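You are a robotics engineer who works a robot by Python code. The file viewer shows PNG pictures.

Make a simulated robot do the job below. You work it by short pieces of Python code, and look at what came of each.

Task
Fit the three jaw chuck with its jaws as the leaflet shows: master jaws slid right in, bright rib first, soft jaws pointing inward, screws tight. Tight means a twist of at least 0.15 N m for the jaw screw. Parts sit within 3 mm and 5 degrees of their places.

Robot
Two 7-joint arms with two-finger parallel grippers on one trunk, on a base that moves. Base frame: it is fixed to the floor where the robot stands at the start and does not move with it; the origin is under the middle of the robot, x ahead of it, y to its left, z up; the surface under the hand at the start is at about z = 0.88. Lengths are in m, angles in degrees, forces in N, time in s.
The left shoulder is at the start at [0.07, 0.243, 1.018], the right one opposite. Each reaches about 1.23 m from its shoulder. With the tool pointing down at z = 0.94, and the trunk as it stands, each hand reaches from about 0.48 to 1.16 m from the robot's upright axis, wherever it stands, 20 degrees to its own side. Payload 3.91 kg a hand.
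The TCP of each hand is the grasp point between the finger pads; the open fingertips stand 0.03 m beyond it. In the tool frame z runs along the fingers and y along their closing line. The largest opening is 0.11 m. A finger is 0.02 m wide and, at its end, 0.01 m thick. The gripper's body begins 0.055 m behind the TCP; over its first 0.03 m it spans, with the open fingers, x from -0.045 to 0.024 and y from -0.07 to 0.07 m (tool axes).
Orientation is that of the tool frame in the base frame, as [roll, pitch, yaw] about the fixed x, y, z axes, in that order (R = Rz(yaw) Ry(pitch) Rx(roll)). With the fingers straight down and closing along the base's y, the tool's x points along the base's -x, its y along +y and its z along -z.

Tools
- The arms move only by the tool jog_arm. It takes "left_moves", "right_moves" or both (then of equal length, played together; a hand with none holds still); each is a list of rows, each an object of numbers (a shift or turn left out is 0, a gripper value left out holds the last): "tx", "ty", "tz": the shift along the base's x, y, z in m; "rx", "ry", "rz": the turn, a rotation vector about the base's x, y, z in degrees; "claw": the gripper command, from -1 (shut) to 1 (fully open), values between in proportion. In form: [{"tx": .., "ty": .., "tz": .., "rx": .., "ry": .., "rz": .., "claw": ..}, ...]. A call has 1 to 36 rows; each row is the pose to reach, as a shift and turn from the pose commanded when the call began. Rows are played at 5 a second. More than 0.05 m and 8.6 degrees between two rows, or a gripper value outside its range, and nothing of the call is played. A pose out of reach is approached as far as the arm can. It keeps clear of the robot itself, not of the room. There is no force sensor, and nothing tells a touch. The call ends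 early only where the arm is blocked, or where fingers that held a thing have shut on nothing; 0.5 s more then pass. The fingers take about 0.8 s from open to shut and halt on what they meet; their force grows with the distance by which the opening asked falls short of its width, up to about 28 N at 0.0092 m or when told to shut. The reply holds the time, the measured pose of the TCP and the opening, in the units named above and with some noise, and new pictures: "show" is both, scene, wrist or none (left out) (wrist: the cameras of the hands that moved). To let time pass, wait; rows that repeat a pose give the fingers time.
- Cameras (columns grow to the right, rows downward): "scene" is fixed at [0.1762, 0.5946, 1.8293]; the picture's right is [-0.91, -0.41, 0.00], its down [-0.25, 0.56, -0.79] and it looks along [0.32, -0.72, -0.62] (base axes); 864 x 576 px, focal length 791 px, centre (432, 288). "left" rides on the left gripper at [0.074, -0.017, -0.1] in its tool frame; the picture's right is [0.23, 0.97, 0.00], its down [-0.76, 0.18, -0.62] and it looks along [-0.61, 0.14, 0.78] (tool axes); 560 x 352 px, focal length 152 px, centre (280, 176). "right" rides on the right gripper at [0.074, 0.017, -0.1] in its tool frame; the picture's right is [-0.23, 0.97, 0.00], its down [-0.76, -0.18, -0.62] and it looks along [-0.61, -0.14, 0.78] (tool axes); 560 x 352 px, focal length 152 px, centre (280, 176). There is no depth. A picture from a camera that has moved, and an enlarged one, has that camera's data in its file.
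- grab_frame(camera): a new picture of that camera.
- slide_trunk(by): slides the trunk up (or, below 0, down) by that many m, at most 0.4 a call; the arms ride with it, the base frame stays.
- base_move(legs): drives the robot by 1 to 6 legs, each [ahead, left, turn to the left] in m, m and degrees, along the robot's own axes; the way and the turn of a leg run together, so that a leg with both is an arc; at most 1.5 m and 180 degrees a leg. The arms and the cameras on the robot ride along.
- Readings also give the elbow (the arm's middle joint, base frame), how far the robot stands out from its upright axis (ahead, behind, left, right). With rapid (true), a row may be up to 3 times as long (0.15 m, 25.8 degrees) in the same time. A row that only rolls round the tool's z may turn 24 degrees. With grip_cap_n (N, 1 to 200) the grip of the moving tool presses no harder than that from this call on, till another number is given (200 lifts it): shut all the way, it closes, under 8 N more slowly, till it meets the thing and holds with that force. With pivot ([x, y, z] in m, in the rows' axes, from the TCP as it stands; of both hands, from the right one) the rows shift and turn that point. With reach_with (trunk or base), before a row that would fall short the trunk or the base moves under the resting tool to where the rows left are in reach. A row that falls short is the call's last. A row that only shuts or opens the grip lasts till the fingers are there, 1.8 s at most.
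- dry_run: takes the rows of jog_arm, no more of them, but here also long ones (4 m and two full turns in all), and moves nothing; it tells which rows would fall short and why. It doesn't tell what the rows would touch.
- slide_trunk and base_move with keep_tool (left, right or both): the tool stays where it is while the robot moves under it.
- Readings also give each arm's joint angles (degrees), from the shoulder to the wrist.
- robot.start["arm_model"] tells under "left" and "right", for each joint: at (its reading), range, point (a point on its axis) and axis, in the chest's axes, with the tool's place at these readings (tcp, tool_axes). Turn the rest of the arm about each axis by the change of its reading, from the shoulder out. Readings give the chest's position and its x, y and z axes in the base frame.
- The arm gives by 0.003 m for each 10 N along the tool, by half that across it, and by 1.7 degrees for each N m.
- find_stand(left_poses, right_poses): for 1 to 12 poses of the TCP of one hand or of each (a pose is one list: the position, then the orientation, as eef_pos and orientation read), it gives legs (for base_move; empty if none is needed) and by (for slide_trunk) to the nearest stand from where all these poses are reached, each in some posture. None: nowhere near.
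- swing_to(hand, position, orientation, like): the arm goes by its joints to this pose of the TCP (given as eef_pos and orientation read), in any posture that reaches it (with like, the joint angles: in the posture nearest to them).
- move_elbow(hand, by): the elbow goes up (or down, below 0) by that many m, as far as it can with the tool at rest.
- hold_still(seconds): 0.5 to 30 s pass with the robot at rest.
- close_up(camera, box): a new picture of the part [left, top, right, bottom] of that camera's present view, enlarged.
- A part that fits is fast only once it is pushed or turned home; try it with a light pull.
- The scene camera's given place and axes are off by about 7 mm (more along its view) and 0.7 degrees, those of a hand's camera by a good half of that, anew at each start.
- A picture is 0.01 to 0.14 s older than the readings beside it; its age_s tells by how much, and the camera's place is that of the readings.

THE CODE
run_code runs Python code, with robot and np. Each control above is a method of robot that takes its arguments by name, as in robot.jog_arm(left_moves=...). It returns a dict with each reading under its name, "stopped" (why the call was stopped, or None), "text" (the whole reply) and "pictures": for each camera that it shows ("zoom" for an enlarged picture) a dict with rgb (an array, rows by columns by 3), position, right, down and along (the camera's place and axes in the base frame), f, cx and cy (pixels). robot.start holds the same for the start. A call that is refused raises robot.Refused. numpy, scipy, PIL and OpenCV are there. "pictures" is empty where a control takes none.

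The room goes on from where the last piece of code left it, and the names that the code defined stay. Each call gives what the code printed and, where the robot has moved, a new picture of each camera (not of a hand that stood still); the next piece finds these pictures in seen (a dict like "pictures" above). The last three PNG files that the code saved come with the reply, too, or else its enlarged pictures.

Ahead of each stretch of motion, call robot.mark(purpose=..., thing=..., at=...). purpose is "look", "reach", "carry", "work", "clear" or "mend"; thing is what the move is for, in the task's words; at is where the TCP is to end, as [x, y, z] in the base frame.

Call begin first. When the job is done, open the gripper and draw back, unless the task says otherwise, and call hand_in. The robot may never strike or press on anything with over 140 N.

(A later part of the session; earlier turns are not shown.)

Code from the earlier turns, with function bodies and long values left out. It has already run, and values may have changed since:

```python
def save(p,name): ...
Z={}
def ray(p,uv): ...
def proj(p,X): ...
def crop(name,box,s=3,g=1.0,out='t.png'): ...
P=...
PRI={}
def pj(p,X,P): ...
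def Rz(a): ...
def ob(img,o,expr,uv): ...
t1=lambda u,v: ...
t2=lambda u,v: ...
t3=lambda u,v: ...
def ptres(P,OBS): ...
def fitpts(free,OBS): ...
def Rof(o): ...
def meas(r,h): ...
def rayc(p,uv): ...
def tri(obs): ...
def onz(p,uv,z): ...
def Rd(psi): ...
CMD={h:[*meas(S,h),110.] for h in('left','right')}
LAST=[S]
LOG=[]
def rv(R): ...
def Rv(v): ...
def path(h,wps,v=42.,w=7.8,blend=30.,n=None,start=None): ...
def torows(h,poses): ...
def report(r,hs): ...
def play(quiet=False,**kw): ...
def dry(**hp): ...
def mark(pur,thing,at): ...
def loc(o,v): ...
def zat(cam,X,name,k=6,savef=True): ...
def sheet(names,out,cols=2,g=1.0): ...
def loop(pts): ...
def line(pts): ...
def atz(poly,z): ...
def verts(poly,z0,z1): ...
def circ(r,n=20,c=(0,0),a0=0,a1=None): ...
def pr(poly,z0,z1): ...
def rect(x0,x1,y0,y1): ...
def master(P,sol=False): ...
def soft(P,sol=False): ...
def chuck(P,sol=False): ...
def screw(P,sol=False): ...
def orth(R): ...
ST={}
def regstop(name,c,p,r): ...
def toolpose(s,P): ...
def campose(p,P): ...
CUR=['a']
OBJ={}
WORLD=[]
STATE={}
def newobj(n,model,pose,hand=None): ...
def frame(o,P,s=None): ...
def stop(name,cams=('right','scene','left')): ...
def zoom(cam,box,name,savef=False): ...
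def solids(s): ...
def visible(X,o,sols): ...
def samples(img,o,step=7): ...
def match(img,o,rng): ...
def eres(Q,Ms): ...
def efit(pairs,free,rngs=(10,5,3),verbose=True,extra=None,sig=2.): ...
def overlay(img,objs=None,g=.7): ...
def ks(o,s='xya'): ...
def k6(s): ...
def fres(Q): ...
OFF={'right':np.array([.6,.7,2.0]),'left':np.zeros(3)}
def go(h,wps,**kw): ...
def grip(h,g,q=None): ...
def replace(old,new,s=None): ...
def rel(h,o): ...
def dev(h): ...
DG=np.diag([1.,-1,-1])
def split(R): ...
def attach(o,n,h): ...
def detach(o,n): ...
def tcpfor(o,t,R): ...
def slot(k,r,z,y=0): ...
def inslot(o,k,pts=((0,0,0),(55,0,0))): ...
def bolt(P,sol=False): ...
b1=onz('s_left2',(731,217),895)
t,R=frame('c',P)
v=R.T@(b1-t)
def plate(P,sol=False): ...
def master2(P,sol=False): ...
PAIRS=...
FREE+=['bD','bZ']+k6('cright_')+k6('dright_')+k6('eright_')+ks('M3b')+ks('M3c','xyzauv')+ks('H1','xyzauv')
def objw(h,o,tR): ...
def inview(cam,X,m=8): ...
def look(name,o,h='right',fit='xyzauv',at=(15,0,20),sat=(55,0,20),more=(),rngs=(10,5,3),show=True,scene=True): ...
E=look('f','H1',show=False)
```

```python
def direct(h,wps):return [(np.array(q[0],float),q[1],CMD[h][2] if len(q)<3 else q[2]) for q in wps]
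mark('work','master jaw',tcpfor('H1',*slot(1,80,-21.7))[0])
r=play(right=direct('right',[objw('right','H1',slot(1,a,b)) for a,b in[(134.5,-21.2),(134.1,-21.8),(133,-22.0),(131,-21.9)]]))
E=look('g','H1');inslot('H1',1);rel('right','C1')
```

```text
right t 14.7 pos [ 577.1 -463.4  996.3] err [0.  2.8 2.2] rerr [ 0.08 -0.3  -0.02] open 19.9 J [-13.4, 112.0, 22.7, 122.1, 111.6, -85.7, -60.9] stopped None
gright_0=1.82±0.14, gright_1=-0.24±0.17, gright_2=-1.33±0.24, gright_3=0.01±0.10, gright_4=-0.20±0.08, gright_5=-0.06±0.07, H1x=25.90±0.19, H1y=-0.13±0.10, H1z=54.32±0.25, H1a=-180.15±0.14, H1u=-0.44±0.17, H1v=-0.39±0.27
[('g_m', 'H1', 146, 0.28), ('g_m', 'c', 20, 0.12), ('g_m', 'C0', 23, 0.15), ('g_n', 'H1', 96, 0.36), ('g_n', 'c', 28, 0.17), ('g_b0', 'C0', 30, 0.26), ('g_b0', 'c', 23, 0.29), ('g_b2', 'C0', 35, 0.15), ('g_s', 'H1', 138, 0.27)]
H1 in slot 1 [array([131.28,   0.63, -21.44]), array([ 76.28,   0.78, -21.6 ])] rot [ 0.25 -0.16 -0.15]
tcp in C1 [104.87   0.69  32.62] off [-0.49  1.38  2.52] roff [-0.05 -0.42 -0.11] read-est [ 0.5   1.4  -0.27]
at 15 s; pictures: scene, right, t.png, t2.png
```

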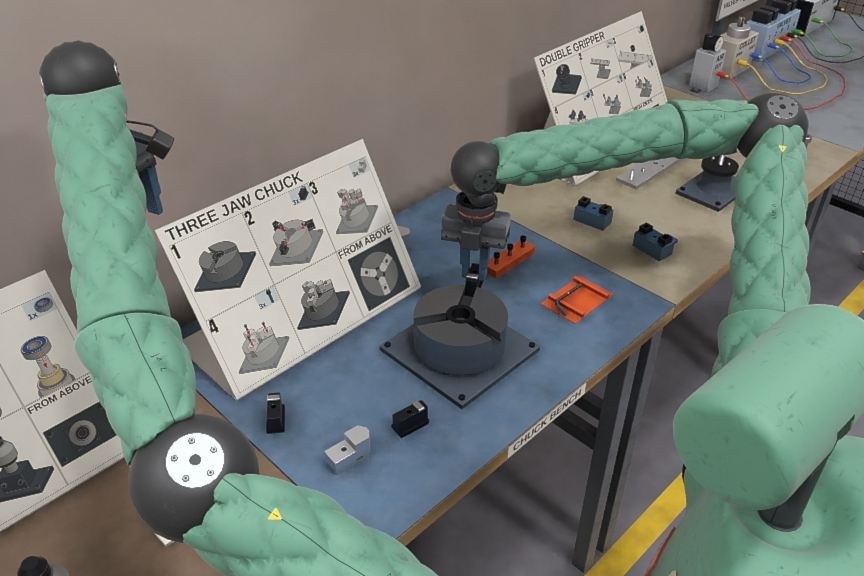

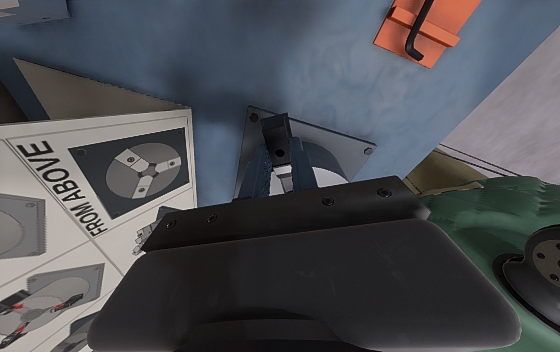

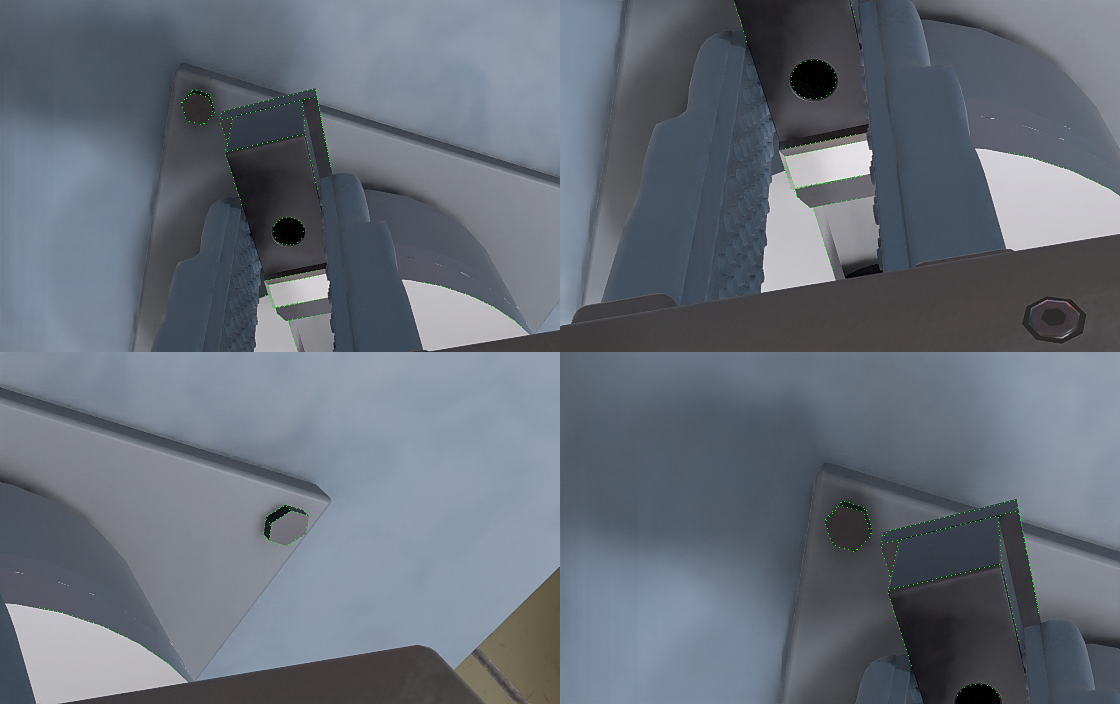

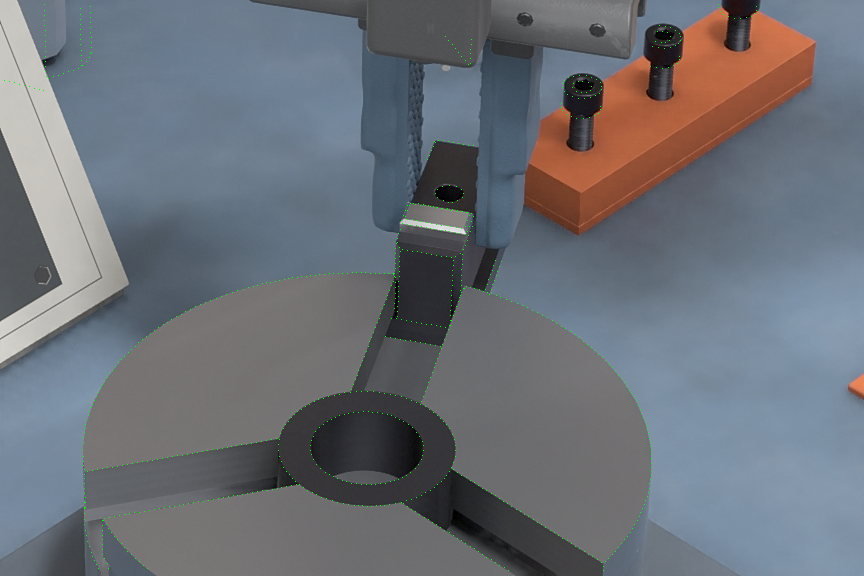

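```python
def regprior(s):
    d=ST[s]['read'][0]-ST[s]['t'];w=rv(ST[s]['read'][1]@ST[s]['R'].T)
    for i in range(3):PRI[f'{s}_{i}']=(d[i]/2,.8);PRI[f'{s}_{i+3}']=(w[i]/2,.1)
_reg=regstop
def regstop(name,c,p,r):
    _reg(name,c,p,r);regprior(name+c)
    for k in k6(name+c+'_'):P[k]=PRI[k][0]
for s in ST:regprior(s)
efit(E,k6('gright_')+ks('H1','xyzauv'),(3,),0);inslot('H1',1)
a=objw('right','H1',slot(1,126,-21.7,.1));b=objw('right','H1',slot(1,118,-21.7,.1));c=objw('right','H1',slot(1,79.4,-21.7,.1))
OFF['right']=np.array([-.2,1.2,2.])
r=play(right=path('right',[a,b],v=6))
assert np.linalg.norm(dev('right'))<2.5
r=play(right=path('right',[c],v=8))
E=look('h','H1',sat=(30,0,20));inslot('H1',1);rel('right','C1')
```

```text
H1 in slot 1 [array([131.36,   0.77, -21.7 ]), array([ 76.36,   0.81, -21.71])] rot [ 0.16 -0.01 -0.05]
right t 16.2 pos [ 574.9 -448.5  997.2] err [0.4 4.6 3.1] rerr [-0.43 -0.34  0.43] open 19.8 J [-14.0, 113.2, 23.4, 123.1, 112.3, -84.9, -59.9] stopped None
Traceback (most recent call last):
  File "code26", line 13, in <module>
    assert np.linalg.norm(dev('right'))<2.5
           ^^^^^^^^^^^^^^^^^^^^^^^^^^^^^^^^
AssertionError
at 16 s; pictures: scene, right, left
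```

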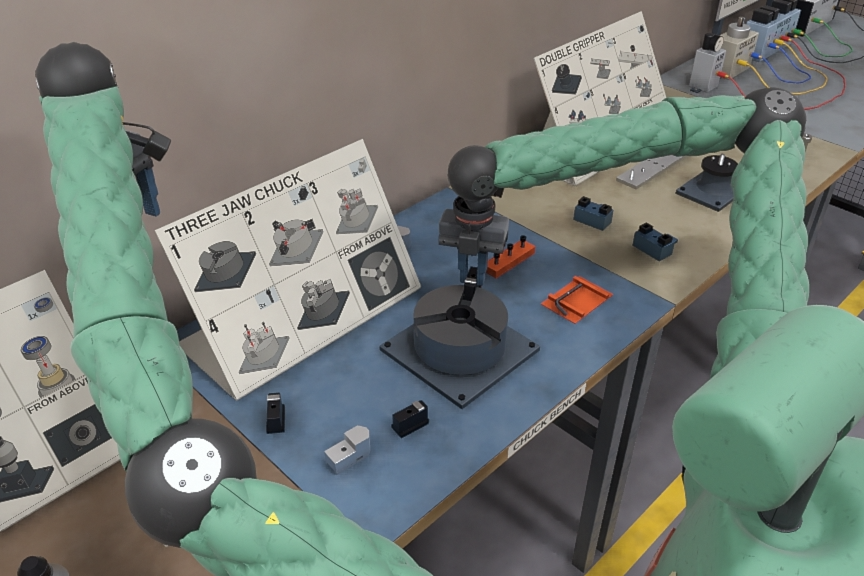

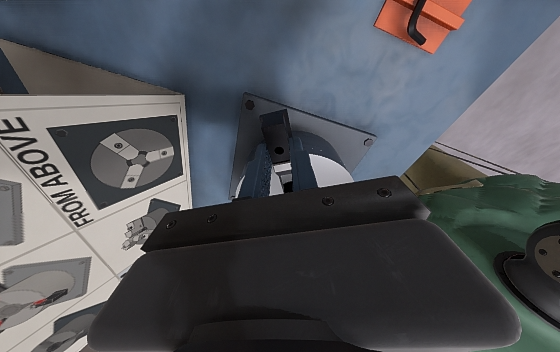

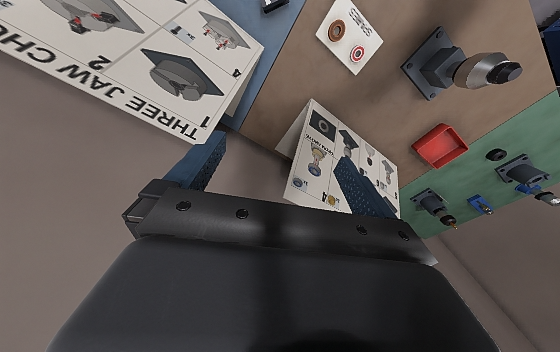

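```python
for x in LOG[-5:]:print(x['time_s'],x['left_eef_pos'],x['left_orientation'],x['robot x, y, heading'],x['chest position'],x['chest axes'],x['left_joint angles'])
E=look('h','H1',sat=(30,0,20),rngs=(16,10,5,3));inslot('H1',1);rel('right','C1')
```

```text
9.0 [0.9221, -0.0445, 1.2518] [179.7, -0.1, -180.0] [0.0004, -0.0005, 0.0] [0.0083, -0.0044, 1.0176] [[1.0, 0.0, -0.0094], [0.0, 1.0, 0.0043], [0.0094, -0.0043, 0.9999]] [112.2, 5.1, -76.8, 46.5, -83.6, 115.4, -134.6]
12.7 [0.9212, -0.044, 1.2522] [179.7, -0.1, -180.0] [0.0004, -0.0005, 0.0] [0.0081, -0.0045, 1.0176] [[1.0, -0.0001, -0.0091], [0.0001, 1.0, 0.0044], [0.0091, -0.0044, 0.9999]] [112.2, 5.1, -76.9, 46.4, -83.6, 115.4, -134.7]
13.6 [0.9211, -0.0438, 1.2522] [179.7, -0.1, -180.0] [0.0004, -0.0005, 0.0] [0.008, -0.0044, 1.0176] [[1.0, 0.0, -0.0091], [0.0, 1.0, 0.0043], [0.0091, -0.0043, 0.9999]] [112.1, 5.1, -76.9, 46.4, -83.6, 115.4, -134.7]
14.7 [0.9212, -0.0437, 1.2522] [179.7, -0.1, -180.0] [0.0004, -0.0005, 0.0] [0.0081, -0.0044, 1.0176] [[1.0, 0.0, -0.0091], [0.0001, 1.0, 0.0043], [0.0091, -0.0043, 0.9999]] [112.1, 5.1, -76.9, 46.4, -83.6, 115.4, -134.7]
16.2 [0.9222, -0.0386, 1.2504] [179.9, -0.1, -179.9] [0.0003, -0.0001, 0.1] [0.0096, -0.0036, 1.0171] [[1.0, 0.0012, -0.0091], [-0.0012, 1.0, 0.0033], [0.0091, -0.0033, 1.0]] [112.1, 5.3, -76.8, 46.6, -83.6, 115.4, -134.7]
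hright_0=0.86±0.12, hright_1=0.08±0.13, hright_2=-0.14±0.21, hright_3=-0.05±0.07, hright_4=-0.03±0.07, hright_5=-0.00±0.05, H1x=29.60±0.19, H1y=-0.00±0.10, H1z=53.94±0.25, H1a=-180.30±0.14, H1u=-0.44±0.17, H1v=1.47±0.26
[('h_m', 'H1', 147, 0.19), ('h_m', 'c', 30, 0.12), ('h_m', 'C0', 31, 0.19), ('h_n', 'H1', 94, 0.34), ('h_n', 'c', 32, 0.22), ('h_n', 'C0', 4, 0.08), ('h_b0', 'C0', 32, 0.21), ('h_b0', 'c', 32, 0.21), ('h_b2', 'C0', 40, 0.15), ('h_s', 'H1', 131, 0.29)]
H1 in slot 1 [array([118.99,   0.5 , -19.64]), array([ 64.04,   0.3 , -21.87])] rot [ 0.   -2.32  0.21]
tcp in C1 [88.6   0.65 33.85] off [-0.45  4.34  3.74] roff [-0.37 -0.39  0.34] read-est [ 0.88  0.25 -0.6 ]
at 16 s; pictures: t.png, t2.png
```

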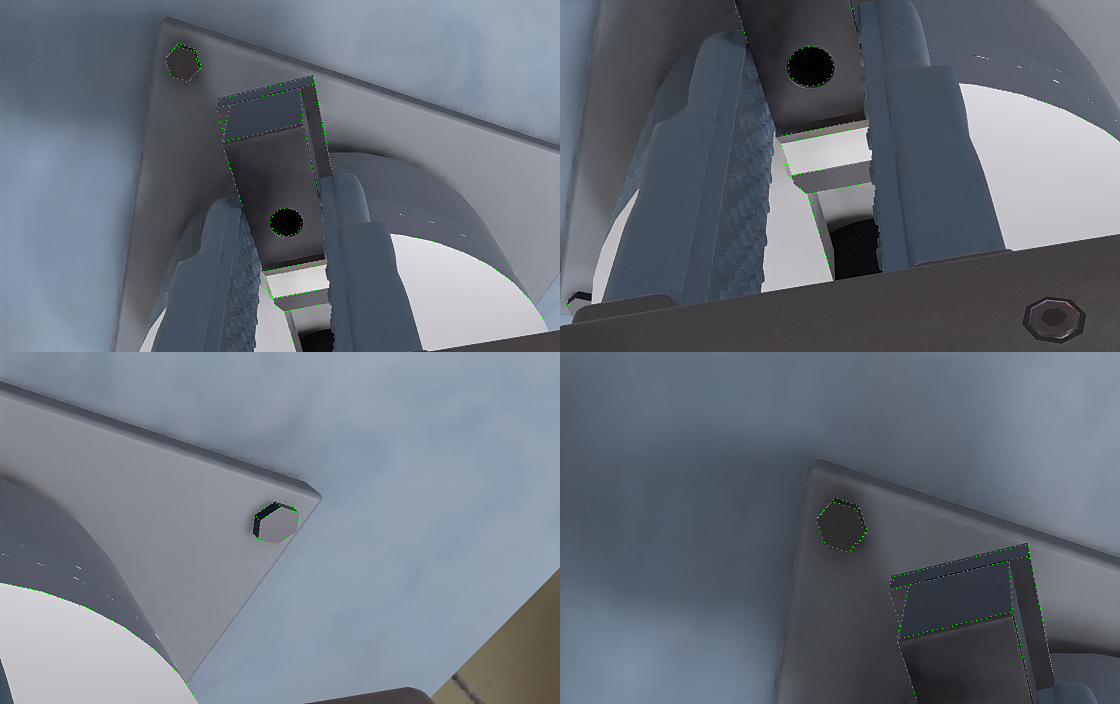

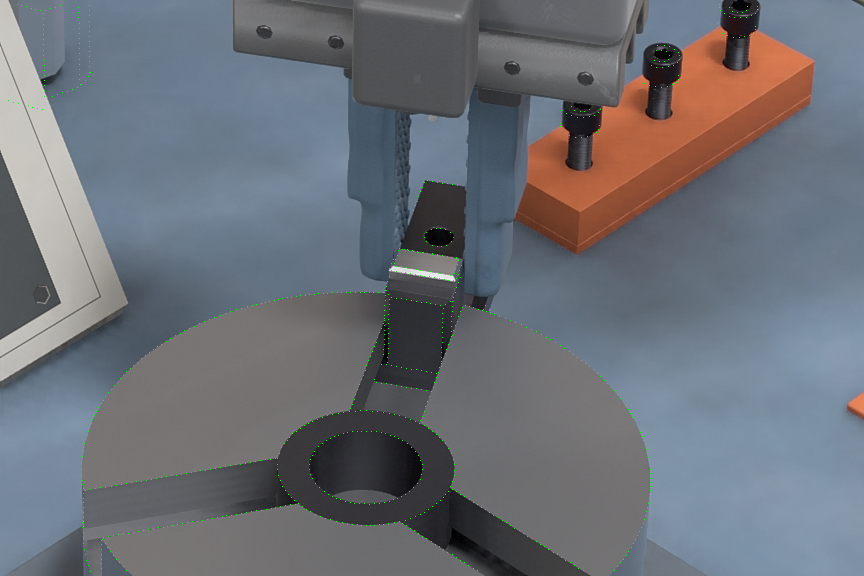

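```python
def report(r,hs):
    for h in hs:
        t,R=meas(r,h);A=np.array(r['chest axes']);print(h,'t',r['time_s'],'pos',t.round(1),'dev',(t-CMD[h][0]-OFF[h]).round(1),'rerr',rv(R@CMD[h][1].T).round(2),'open',round(r[h+'_opening']*1000,1),'chest',(np.array([A[0,1],A[0,2],A[1,2]])*1e4).round(),(np.array(r['chest position'])*1000).round(1),'J',r[h+'_joint angles'][4:],r['stopped'] or '')
EOFF={'right':np.array([-.7,1.4,1.9])}
def objabs(h,o,tR):
    T,RT=tcpfor(o,*tR);return T-EOFF[h],RT
mark('mend','master jaw',tcpfor('H1',*slot(1,115,-21.7))[0])
r=play(right=direct('right',[objabs('right','H1',slot(1,a,-21.7,.3)) for a in(119,118,116,114.5)]))
E=look('i','H1',sat=(30,0,20),rngs=(16,10,5,3));inslot('H1',1);rel('right','C1');print(r['left_eef_pos'])
```

```text
right t 17.4 pos [ 574.1 -446.3  997. ] dev [ 0.   0.4 -0. ] rerr [ 0.13 -0.01  0.2 ] open 19.9 chest [  0. -90.  43.] [   8.8   -4.2 1016.2] J [113.9, -84.3, -60.3] 
iright_0=1.14±0.11, iright_1=-0.33±0.12, iright_2=-0.47±0.18, iright_3=0.03±0.07, iright_4=-0.03±0.06, iright_5=-0.01±0.05, H1x=29.85±0.16, H1y=0.07±0.11, H1z=53.64±0.22, H1a=-180.38±0.15, H1u=-0.43±0.18, H1v=1.81±0.24
[('i_m', 'H1', 142, 0.24), ('i_m', 'c', 31, 0.09), ('i_m', 'C0', 30, 0.09), ('i_n', 'H1', 101, 0.29), ('i_n', 'c', 40, 0.15), ('i_n', 'C0', 10, 0.2), ('i_b0', 'C0', 34, 0.19), ('i_b0', 'c', 32, 0.21), ('i_b2', 'C0', 40, 0.09), ('i_s', 'H1', 127, 0.16)]
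H1 in slot 1 [array([114.79,   0.44, -21.3 ]), array([ 59.79,   0.4 , -21.48])] rot [ 0.03 -0.19  0.04]
tcp in C1 [86.47  0.66 33.16] off [-0.57  1.24  2.08] roff [ 0.15 -0.02  0.13] read-est [ 0.41  0.34 -0.1 ]
[0.9212, -0.0441, 1.2504]
at 17 s; pictures: scene, left, t.png, t2.png
```

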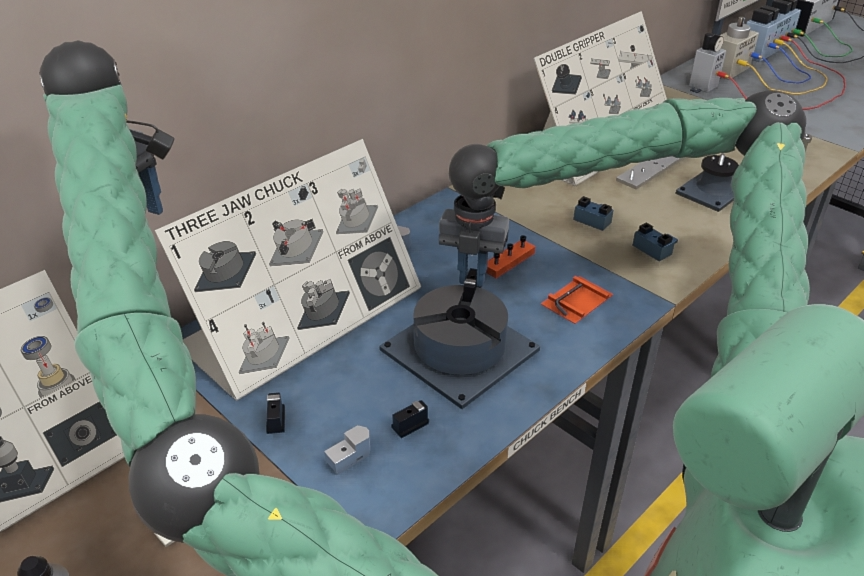

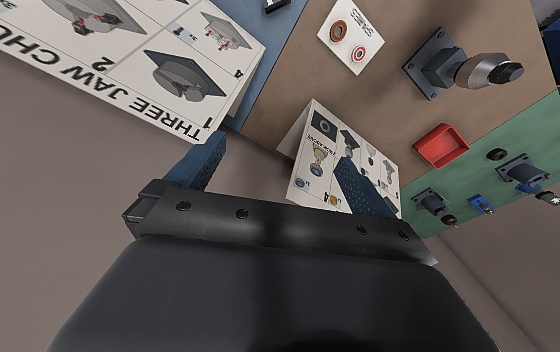

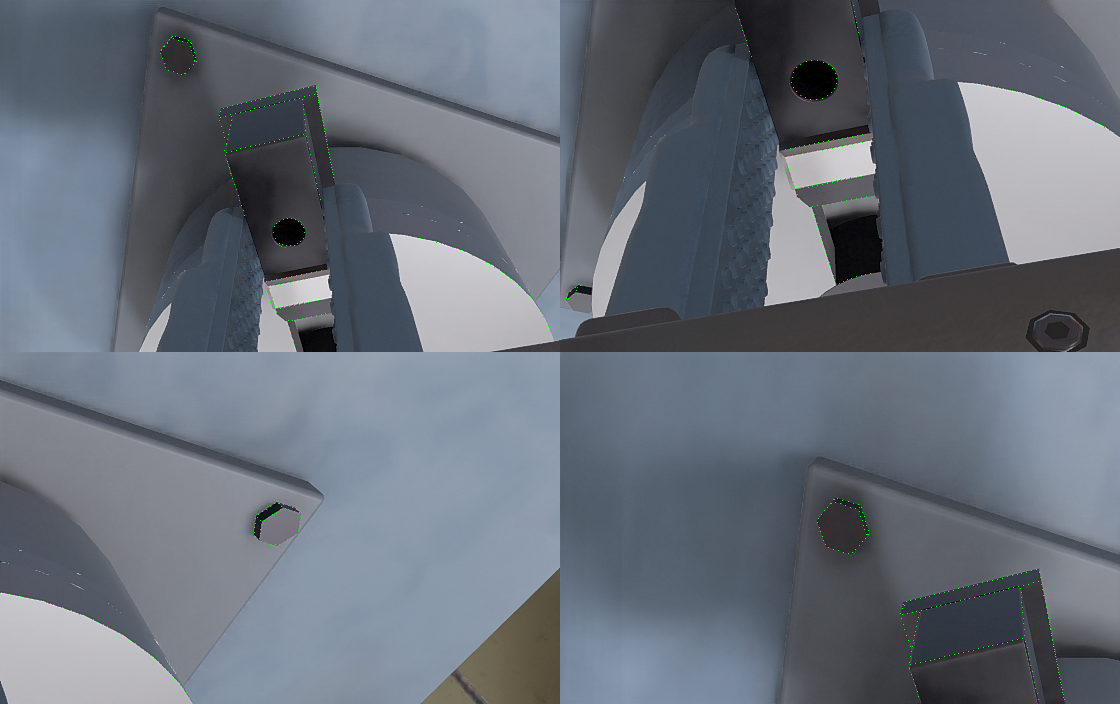

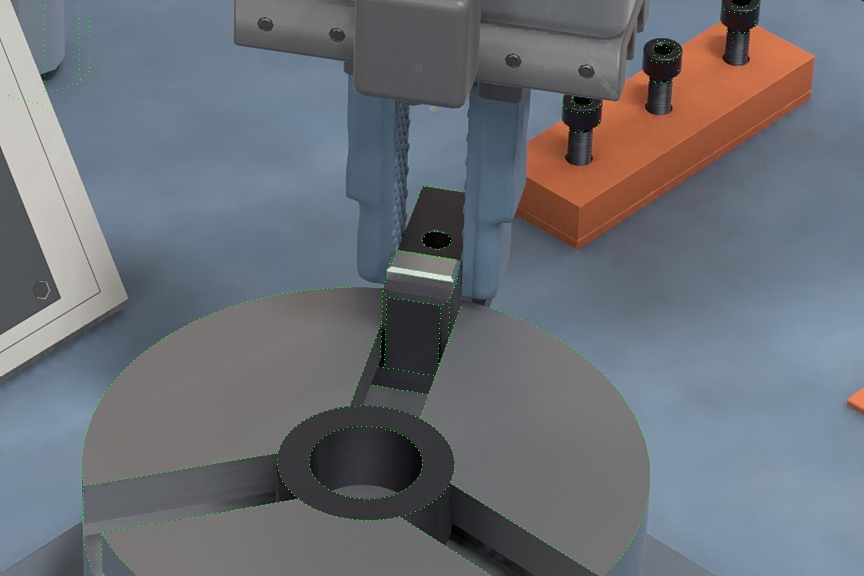

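```python
mark('work','master jaw',tcpfor('H1',*slot(1,80,-21.7))[0])
def chest():A=np.array(LAST[0]['chest axes']);return np.array([A[0,1],A[0,2],A[1,2]])*1e4
for a in(108,100,92,85,81.5,79.3):
    r=play(right=path('right',[objabs('right','H1',slot(1,a,-21.75,.1))],v=5,n=3))
    if np.linalg.norm(dev('right'))>2.5 or abs(chest()[0])>5:break
E=look('j','H1',sat=(30,0,20),rngs=(16,10,5,3));inslot('H1',1);rel('right','C1');print(r['left_eef_pos'])
```

```text
right t 18.2 pos [ 573.3 -439.6  997.3] dev [0.4 0.8 0.5] rerr [-0.21 -0.05  0.12] open 19.9 chest [  0. -91.  41.] [   8.8   -4.  1016.2] J [114.2, -83.7, -59.6] 
right t 19.1 pos [ 571.4 -432.6  996.6] dev [-0.2 -0.1 -0.2] rerr [-0.21 -0.05  0.12] open 19.9 chest [  0. -92.  41.] [   8.9   -4.  1016.2] J [114.6, -83.1, -58.8] 
right t 20.0 pos [ 569.3 -424.8  997.1] dev [-1.1 -0.2  0.3] rerr [-0.21 -0.05  0.12] open 19.9 chest [  0. -91.  41.] [   8.8   -4.  1016.2] J [115.0, -82.4, -58.1] 
right t 20.9 pos [ 569.4 -418.3  996.9] dev [ 0.1 -0.7  0.1] rerr [-0.21 -0.05  0.12] open 19.9 chest [  1. -92.  41.] [   9.    -3.9 1016.2] J [115.3, -81.9, -57.5] 
right t 21.6 pos [ 568.1 -413.7  996.3] dev [-0.6  0.5 -0.5] rerr [-0.21 -0.05  0.12] open 19.9 chest [  0. -92.  40.] [   9.    -3.9 1016.2] J [115.4, -81.6, -57.2] 
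right t 22.5 pos [ 568.3 -412.7  995.9] dev [-0.1 -0.7 -0.9] rerr [-0.21 -0.05  0.12] open 19.9 chest [  0. -91.  44.] [   8.9   -4.3 1016.2] J [115.6, -81.5, -57.0] 
jright_0=1.04±0.08, jright_1=0.52±0.08, jright_2=-0.51±0.16, jright_3=0.04±0.06, jright_4=0.08±0.06, jright_5=-0.01±0.05, H1x=29.83±0.17, H1y=0.08±0.13, H1z=53.65±0.22, H1a=-180.43±0.15, H1u=-0.40±0.21, H1v=1.84±0.26
[('j_m', 'H1', 129, 0.29), ('j_m', 'c', 116, 0.15), ('j_m', 'C0', 4, 0.11), ('j_n', 'H1', 101, 0.25), ('j_n', 'c', 37, 0.31), ('j_b0', 'C0', 31, 0.29), ('j_b0', 'c', 35, 0.25), ('j_b2', 'C0', 44, 0.11), ('j_s', 'H1', 104, 0.19)]
H1 in slot 1 [array([ 80.05,   0.39, -21.46]), array([ 25.05,   0.42, -21.69])] rot [ 0.   -0.23 -0.03]
tcp in C1 [51.73  0.64 33.  ] off [-0.34  0.88  2.1 ] roff [-0.2  -0.06  0.01] read-est [ 0.06 -0.37 -1.05]
[0.9212, -0.0442, 1.2504]
at 23 s; pictures: scene, right, t.png, t2.png
```

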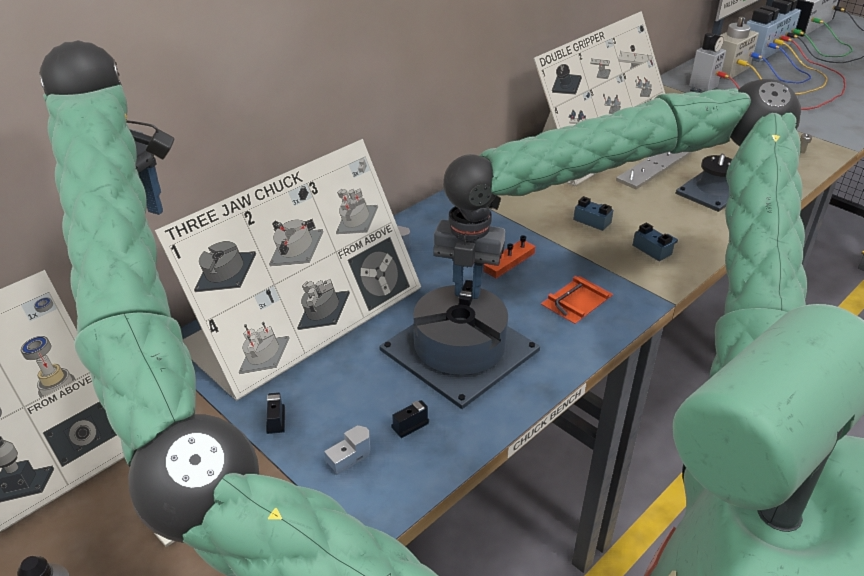

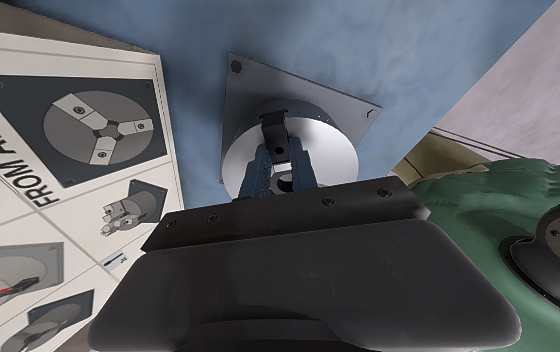

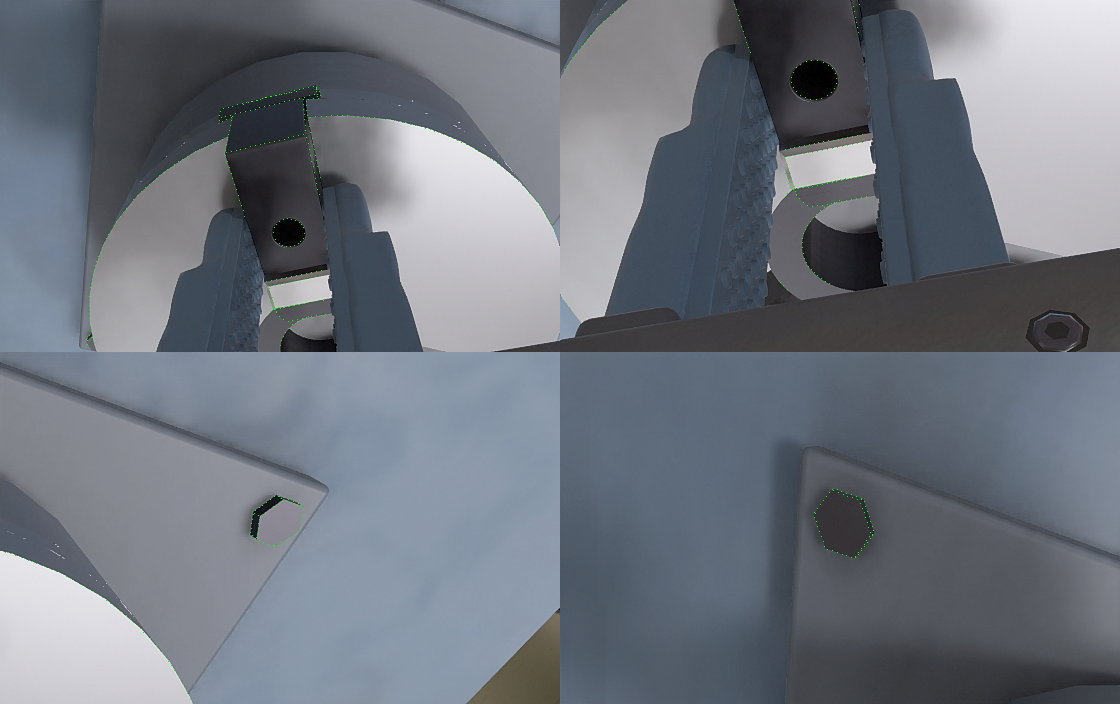

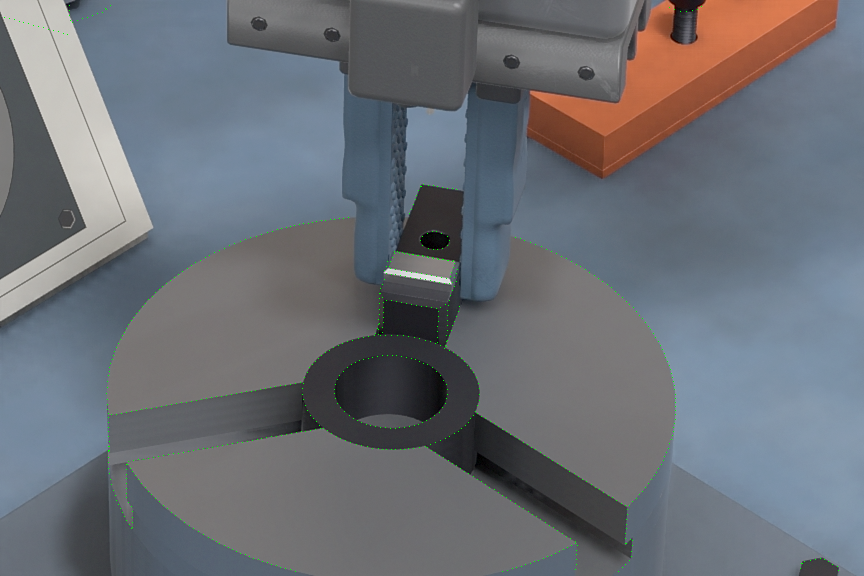

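```python
JE=list(E)
r=play(right=direct('right',[objabs('right','H1',slot(1,a,-21.75,.1)) for a in(78.6,78.2)]))
E=look('k','H1',sat=(30,0,20),show=False);inslot('H1',1)
r=play(right=direct('right',[objabs('right','H1',slot(1,a,-21.75,.1)) for a in(80,81.)]))
E=look('l','H1',sat=(30,0,20));inslot('H1',1);rel('right','C1')
```

```text
right t 23.0 pos [ 568.3 -412.6  995.9] dev [ 0.1 -1.6 -1. ] rerr [-0.35  0.06  0.18] open 19.9 chest [ -1. -91.  47.] [   8.8   -4.5 1016.2] J [115.6, -81.4, -57.0] 
kright_0=1.16±0.08, kright_1=0.55±0.08, kright_2=-0.57±0.16, kright_3=0.01±0.06, kright_4=0.12±0.06, kright_5=0.03±0.05, H1x=29.84±0.17, H1y=0.11±0.13, H1z=53.63±0.22, H1a=-180.44±0.15, H1u=-0.38±0.20, H1v=1.83±0.26
[('k_m', 'H1', 129, 0.31), ('k_m', 'c', 116, 0.17), ('k_m', 'C0', 4, 0.29), ('k_n', 'H1', 101, 0.23), ('k_n', 'c', 37, 0.25), ('k_b0', 'C0', 30, 0.41), ('k_b0', 'c', 35, 0.26), ('k_b2', 'C0', 44, 0.14), ('k_s', 'H1', 103, 0.2)]
H1 in slot 1 [array([ 80.07,   0.39, -21.44]), array([ 25.08,   0.4 , -21.71])] rot [-0.05 -0.29 -0.02]
right t 23.7 pos [ 568.3 -412.7  995.9] dev [-0.3  1.  -1. ] rerr [-0.23 -0.01 -0.04] open 19.9 chest [  3. -92.  41.] [   9.    -3.9 1016.2] J [115.5, -81.5, -57.0] 
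lright_0=1.06±0.08, lright_1=0.61±0.08, lright_2=-0.56±0.16, lright_3=0.02±0.06, lright_4=0.08±0.06, lright_5=-0.01±0.05, H1x=29.84±0.17, H1y=0.15±0.13, H1z=53.63±0.22, H1a=-180.49±0.15, H1u=-0.35±0.21, H1v=1.88±0.26
[('l_m', 'H1', 128, 0.28), ('l_m', 'c', 116, 0.17), ('l_m', 'C0', 4, 0.18), ('l_n', 'H1', 101, 0.25), ('l_n', 'c', 37, 0.33), ('l_b0', 'C0', 31, 0.22), ('l_b0', 'c', 35, 0.3), ('l_b2', 'C0', 44, 0.09), ('l_s', 'H1', 105, 0.15)]
H1 in slot 1 [array([ 80.06,   0.33, -21.45]), array([ 25.06,   0.41, -21.68])] rot [-0.   -0.24 -0.08]
tcp in C1 [51.75  0.61 33.02] off [-0.61  2.56  2.11] roff [-0.19 -0.06 -0.03] read-est [ 0.09 -0.34 -1.06]
at 24 s; pictures: scene, t.png, t2.png
```

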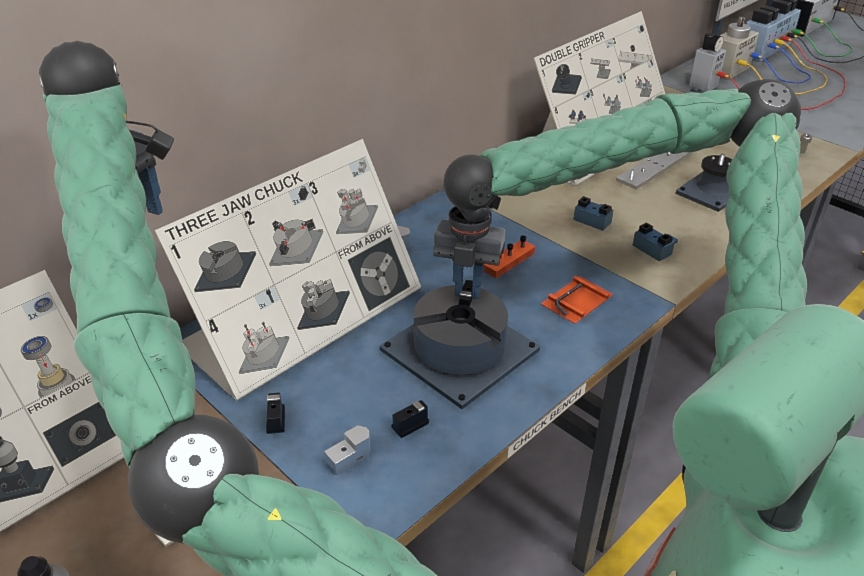

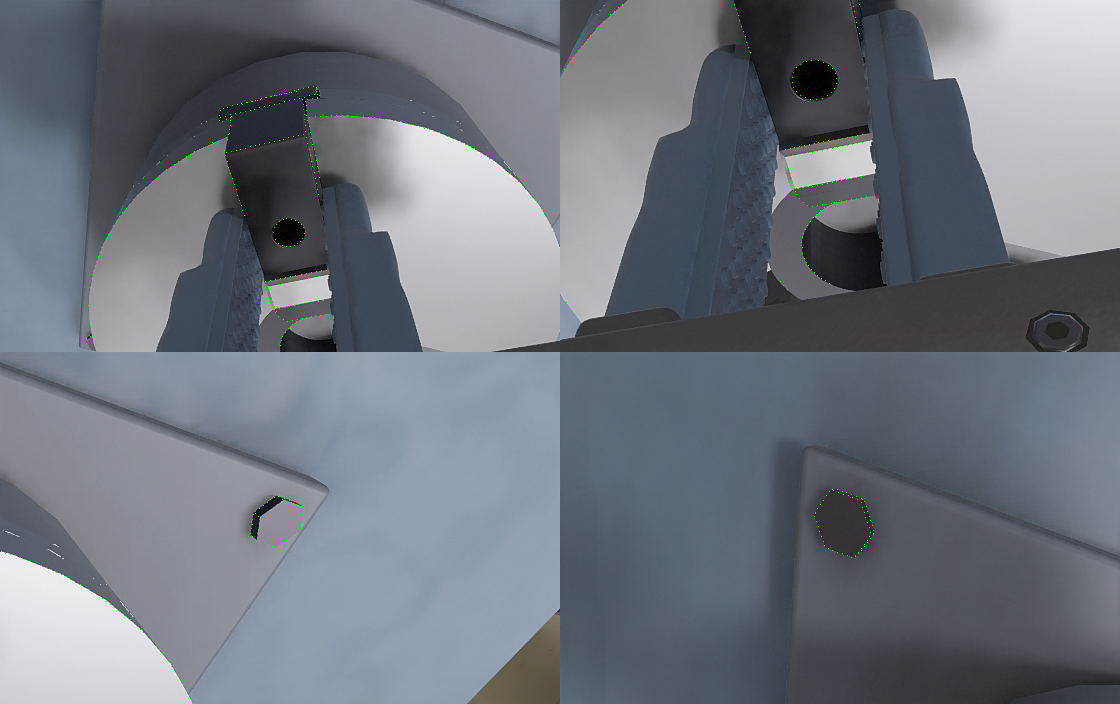

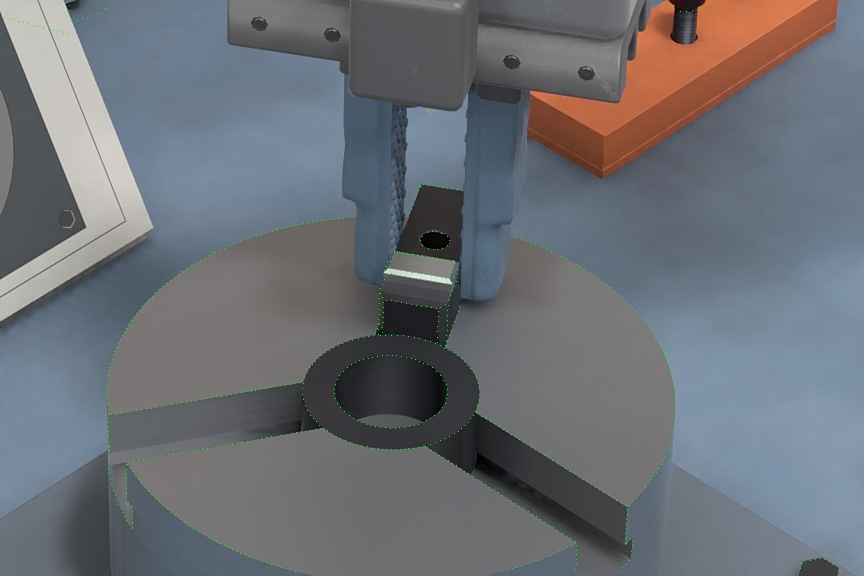

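```python
detach('H1','J1')
mark('clear','master jaw',CMD['right'][0]+[0,0,35])
q=direct('right',[(*objabs('right','H1',slot(1,80,-21.75,.1)),0)])
r=play(right=grip('right',44,q))
c=CMD['right'][0]+OFF['right'];g=loc('M1',(26.5,0,54.6));mark('reach','master jaw',g)
q=go('right',[(c+[0,0,40],None,46),(g+[0,-20,95],Rd(P['M1a']+3)),(g+[0,0,24],Rd(P['M1a']))],v=36,blend=25);dry(right=q)
r=play(right=q)
def pre(name,o,h='right',at=(25,0,20),k=4,more=()):
    stop(name);zat(h,loc(o,at),name+'_m',k,0);zat('scene',loc(o,at),name+'_s',6,0);ims=[name+'_m']
    E=[(name+'_m',o),(name+'_s',o)]
    for j,(x,v) in enumerate(more):
        if inview(h,loc(x,v),-5):zat(h,loc(x,v),f'{name}_x{j}',4,0);E.append((f'{name}_x{j}',x));ims.append(f'{name}_x{j}')
    old=[P[k] for k in ks(o)];efit(E,k6(name+h+'_')+ks(o),(14,8,4,3));print('moved',np.round(np.array([P[k] for k in ks(o)])-old,2));rel(h,o)
    sheet([overlay(i) for i in ims],'t.png');return E
E=pre('m','M1',more=[('c',(40,-40,1)),('S1',(30,0,42)),('M2',(25,0,40))]);ME=list(E)
```

```text
right t 24.6 pos [ 568.6 -412.4  995.7] dev [ 0.1  0.4 -1.2] rerr [-0.19  0.03 -0.09] open 43.9 chest [  0. -91.  39.] [   8.9   -3.8 1016.2] J [115.6, -81.4, -57.1] 
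12 every row is in reach
right t 27.6 pos [ 562.3 -167.9  959. ] dev [-1.5  0.3  0.3] rerr [-0.14 -0.04  0.28] open 46.6 chest [  2. -98.  23.] [   9.9   -1.9 1016.1] J [117.1, -68.1, 9.1] 
mright_0=1.81±0.17, mright_1=1.57±0.18, mright_2=-0.38±0.38, mright_3=0.03±0.09, mright_4=-0.09±0.09, mright_5=0.03±0.10, M1x=577.14±0.11, M1y=-145.45±0.12, M1a=-120.41±0.18
[('m_m', 'M1', 244, 0.1), ('m_s', 'M1', 139, 0.3)]
moved [-0.1  -0.05  0.07]
tcp in M1 [25.53  0.55 79.62] off [0.69 1.69 3.02] roff [-0.13 -0.04  0.25] read-est [-2.39 -0.15 -0.72]
at 28 s; pictures: scene, right, t.png
```

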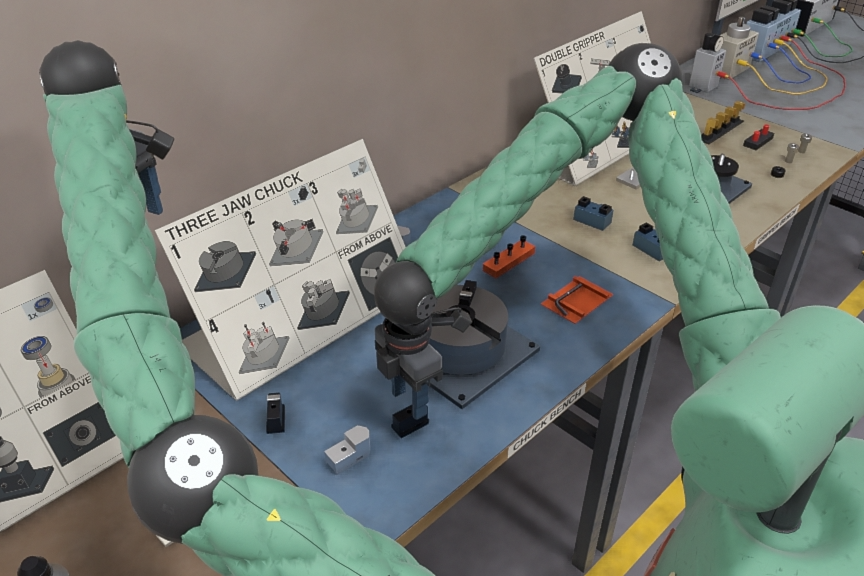

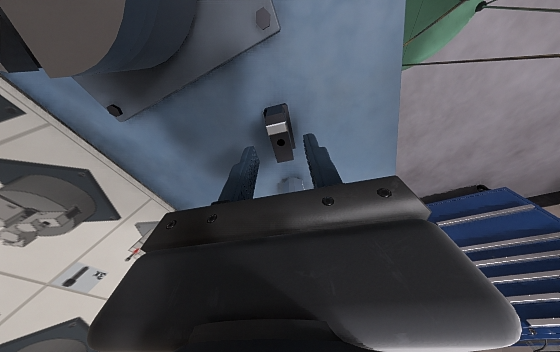

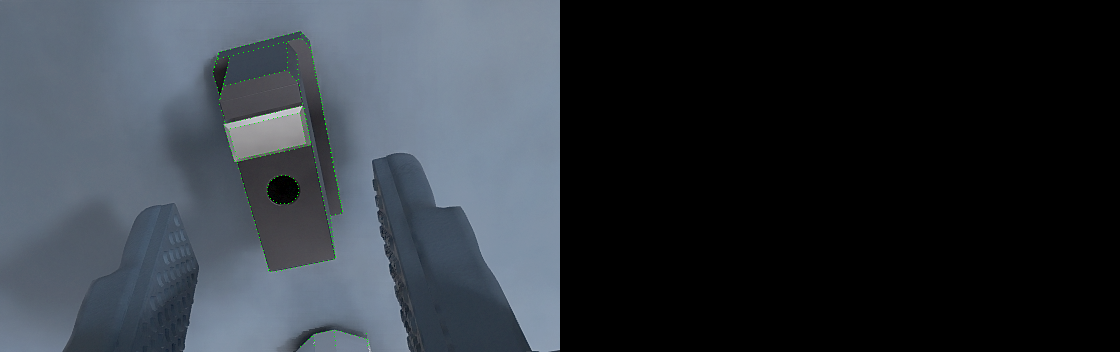

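```python
for j,(a,b) in enumerate([(1,-1),(-1,-1)]):zat('right',loc('c',(89*a,89*b,-68)),f'm_b{j}',5,0);ME.append((f'm_b{j}','C0'))
zat('scene',loc('J1',(30,0,30)),'m_j1',6,0)
def toolw(h,T,RT,g=None):
    t,R=toolpose(CUR[0]+h,P);c=ST[CUR[0]+h]['cmd'];return c[0]+T-t,RT@R.T@c[1],g
def pick(h,o,n,v,R,op,width):
    g=loc(o,v);play(**{h:path(h,[toolw(h,g,R,op)],v=16)});assert np.linalg.norm(dev(h))<3
    r=play(**{h:grip(h,0)});assert abs(r[h+'_opening']*1000-width)<1.5
    t,Ro=frame(o,P);newobj(n,OBJ[o][0],(*(R.T@(t-g)),*split(DG@R.T@Ro)),h);WORLD[WORLD.index(o)]=n
pick('right','M1','H2',(26.5,0,54.4),Rd(P['M1a']),40,20)
T,RT=objabs('right','H2',slot(2,139.5,-21.5));T2,_=objabs('right','H2',slot(2,162,-15));c=CMD['right'][0]
mark('carry','master jaw',tcpfor('H2',*slot(2,80,-21.7))[0])
r=play(right=path('right',[(c+[10,0,68],),(T2,RT),(T,RT)],v=25,blend=25))
E=look('n','H2',at=(50,0,10),sat=(30,0,20),rngs=(14,8,4,3));inslot('H2',2);rel('right','C2')
```

```text
right t 28.8 pos [ 563.3 -168.8  934.2] dev [ 0.5 -0.   0.7] rerr [-0.11  0.19 -0.14] open 40.9 chest [   0. -101.   24.] [  10.2   -1.9 1016.1] J [114.8, -65.8, 10.6] 
right t 29.6 pos [ 563.5 -167.7  934.4] dev [0.7 1.1 0.9] rerr [ 0.02  0.22 -0.14] open 20.0 chest [   1. -100.   23.] [  10.1   -1.8 1016.1] J [115.0, -65.8, 10.5] 
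right t 32.5 pos [ 648.3 -289.7  996.5] dev [ 0.5  0.7 -0.4] rerr [ 0.03  0.28 -0.11] open 20.0 chest [   1. -103.   32.] [   9.4   -4.3 1018. ] J [118.0, -75.5, 11.9] 
nright_0=1.93±0.08, nright_1=-1.21±0.06, nright_2=0.22±0.16, nright_3=-0.01±0.05, nright_4=-0.04±0.05, nright_5=-0.04±0.03, H2x=-25.72±0.07, H2y=0.00±0.11, H2z=54.26±0.20, H2a=0.05±0.13, H2u=0.13±0.12, H2v=-0.13±0.12
[('n_m', 'H2', 170, 0.13), ('n_m', 'c', 119, 0.18), ('n_m', 'C0', 16, 0.27), ('n_n', 'H2', 241, 0.15), ('n_n', 'c', 90, 0.24), ('n_n', 'C0', 21, 0.25), ('n_b1', 'C0', 47, 0.13), ('n_b1', 'c', 55, 0.39), ('n_b3', 'C0', 23, 0.21), ('n_b3', 'c', 96, 0.26), ('n_s', 'H2', 178, 0.19)]
H2 in slot 2 [array([140.05,  -0.95, -21.82]), array([ 85.05,  -0.83, -21.55])] rot [ 0.01  0.28 -0.13]
tcp in C2 [114.47  -1.    32.5 ] off [1.07 1.54 1.5 ] roff [ 0.01  0.2  -0.18] read-est [-0.79  0.37  0.05]
at 32 s; pictures: scene, right, t.png, t2.png
```

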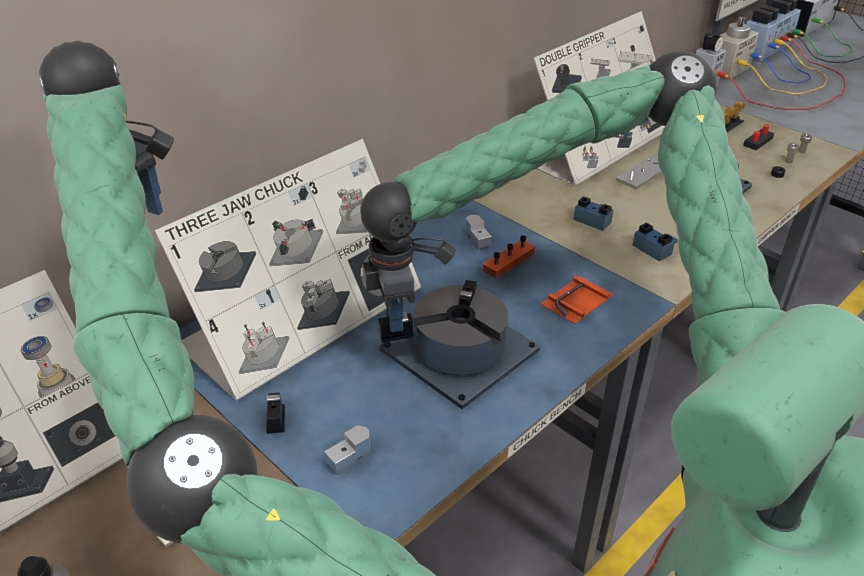

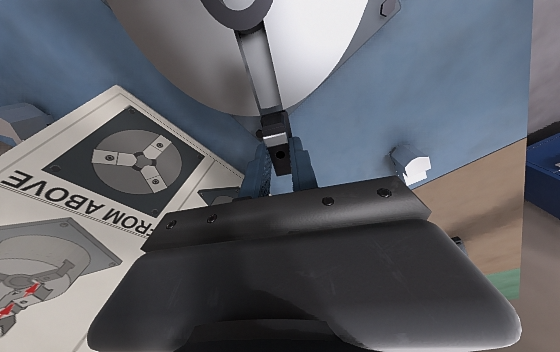

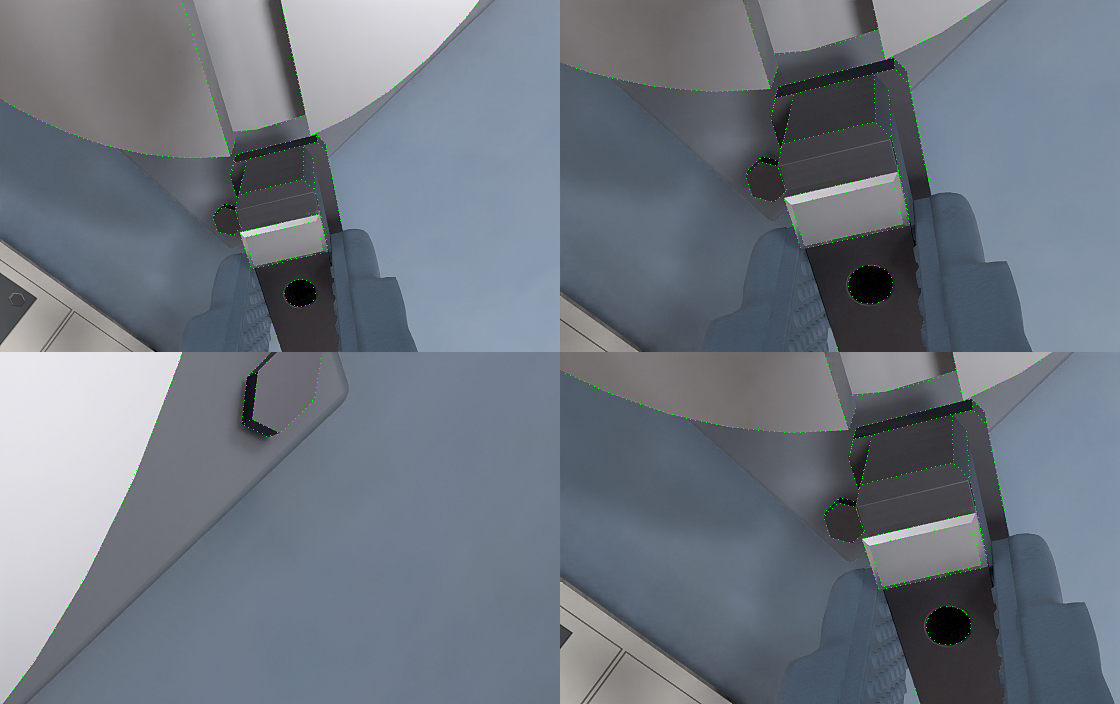

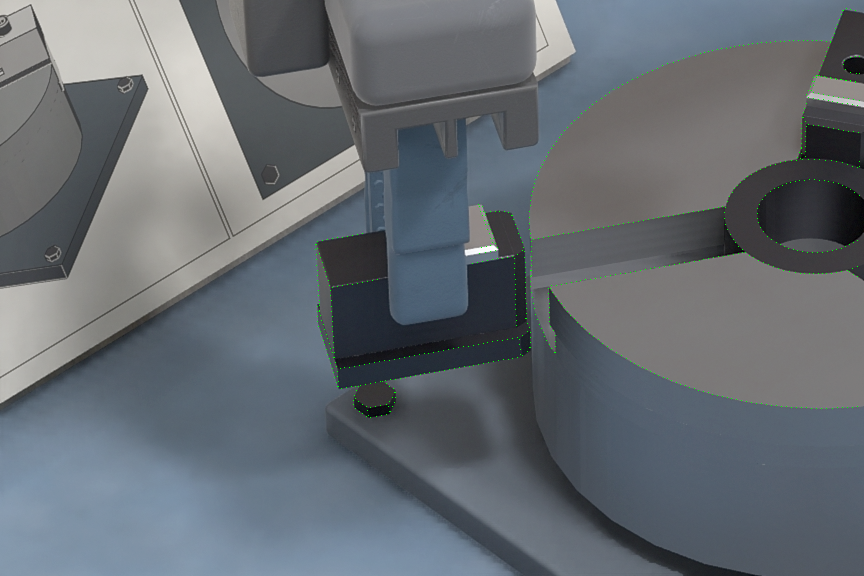

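```python
NE=list(E);zoom('right',[0,95,93,154],'n_s3');zat('right',loc('S1',(35,0,25)),'n_s1',6,0)
import io,contextlib
def quiet(f,*a,**k):
    with contextlib.redirect_stdout(io.StringIO()):return f(*a,**k)
def nose(o,k):
    a,B=frame(f'C{k}',P);return B.T@(loc(o,(55,0,0))-a)
CNT=[0]
def nm():CNT[0]+=1;return f'p{CNT[0]}'
def feed(o,k,steps,**kw):
    for a in steps:
        play(right=path('right',[objw('right',o,slot(k,a,-21.68))],v=4,n=2))
        quiet(look,nm(),o,**kw);inslot(o,k);n=nose(o,k)
        if n[0]-(a-55)>1.0:print('LAG');return False
    return True
print(feed('H2',2,(135.4,132),at=(50,0,10),sat=(30,0,20)));rel('right','C2')
```

```text
right t 33.4 pos [ 642.7 -292.7  996.4] dev [-0.7  0.1 -0.6] rerr [ 0.02 -0.01  0.27] open 20.0 chest [   1. -102.   31.] [   9.3   -4.2 1018. ] J [117.6, -75.4, 11.6] 
H2 in slot 2 [array([135.05,   0.73, -21.52]), array([ 80.05,   0.44, -21.79])] rot [-0.09 -0.27  0.3 ]
right t 34.1 pos [ 642.1 -295.6  997.1] dev [ 0.4 -0.5  0.2] rerr [0.1  0.22 0.07] open 20.0 chest [   0. -103.   32.] [   9.3   -4.2 1018. ] J [117.9, -75.8, 11.7] 
H2 in slot 2 [array([131.97,  -1.16, -21.29]), array([ 76.97,  -0.98, -21.1 ])] rot [ 0.14  0.2  -0.19]
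True
tcp in C2 [106.25  -1.29  33.13] off [1.   0.82 2.15] roff [ 0.1   0.2  -0.04] read-est [-0.79 -0.13  0.02]
at 34 s; pictures: scene, right, t.png, t2.png
```

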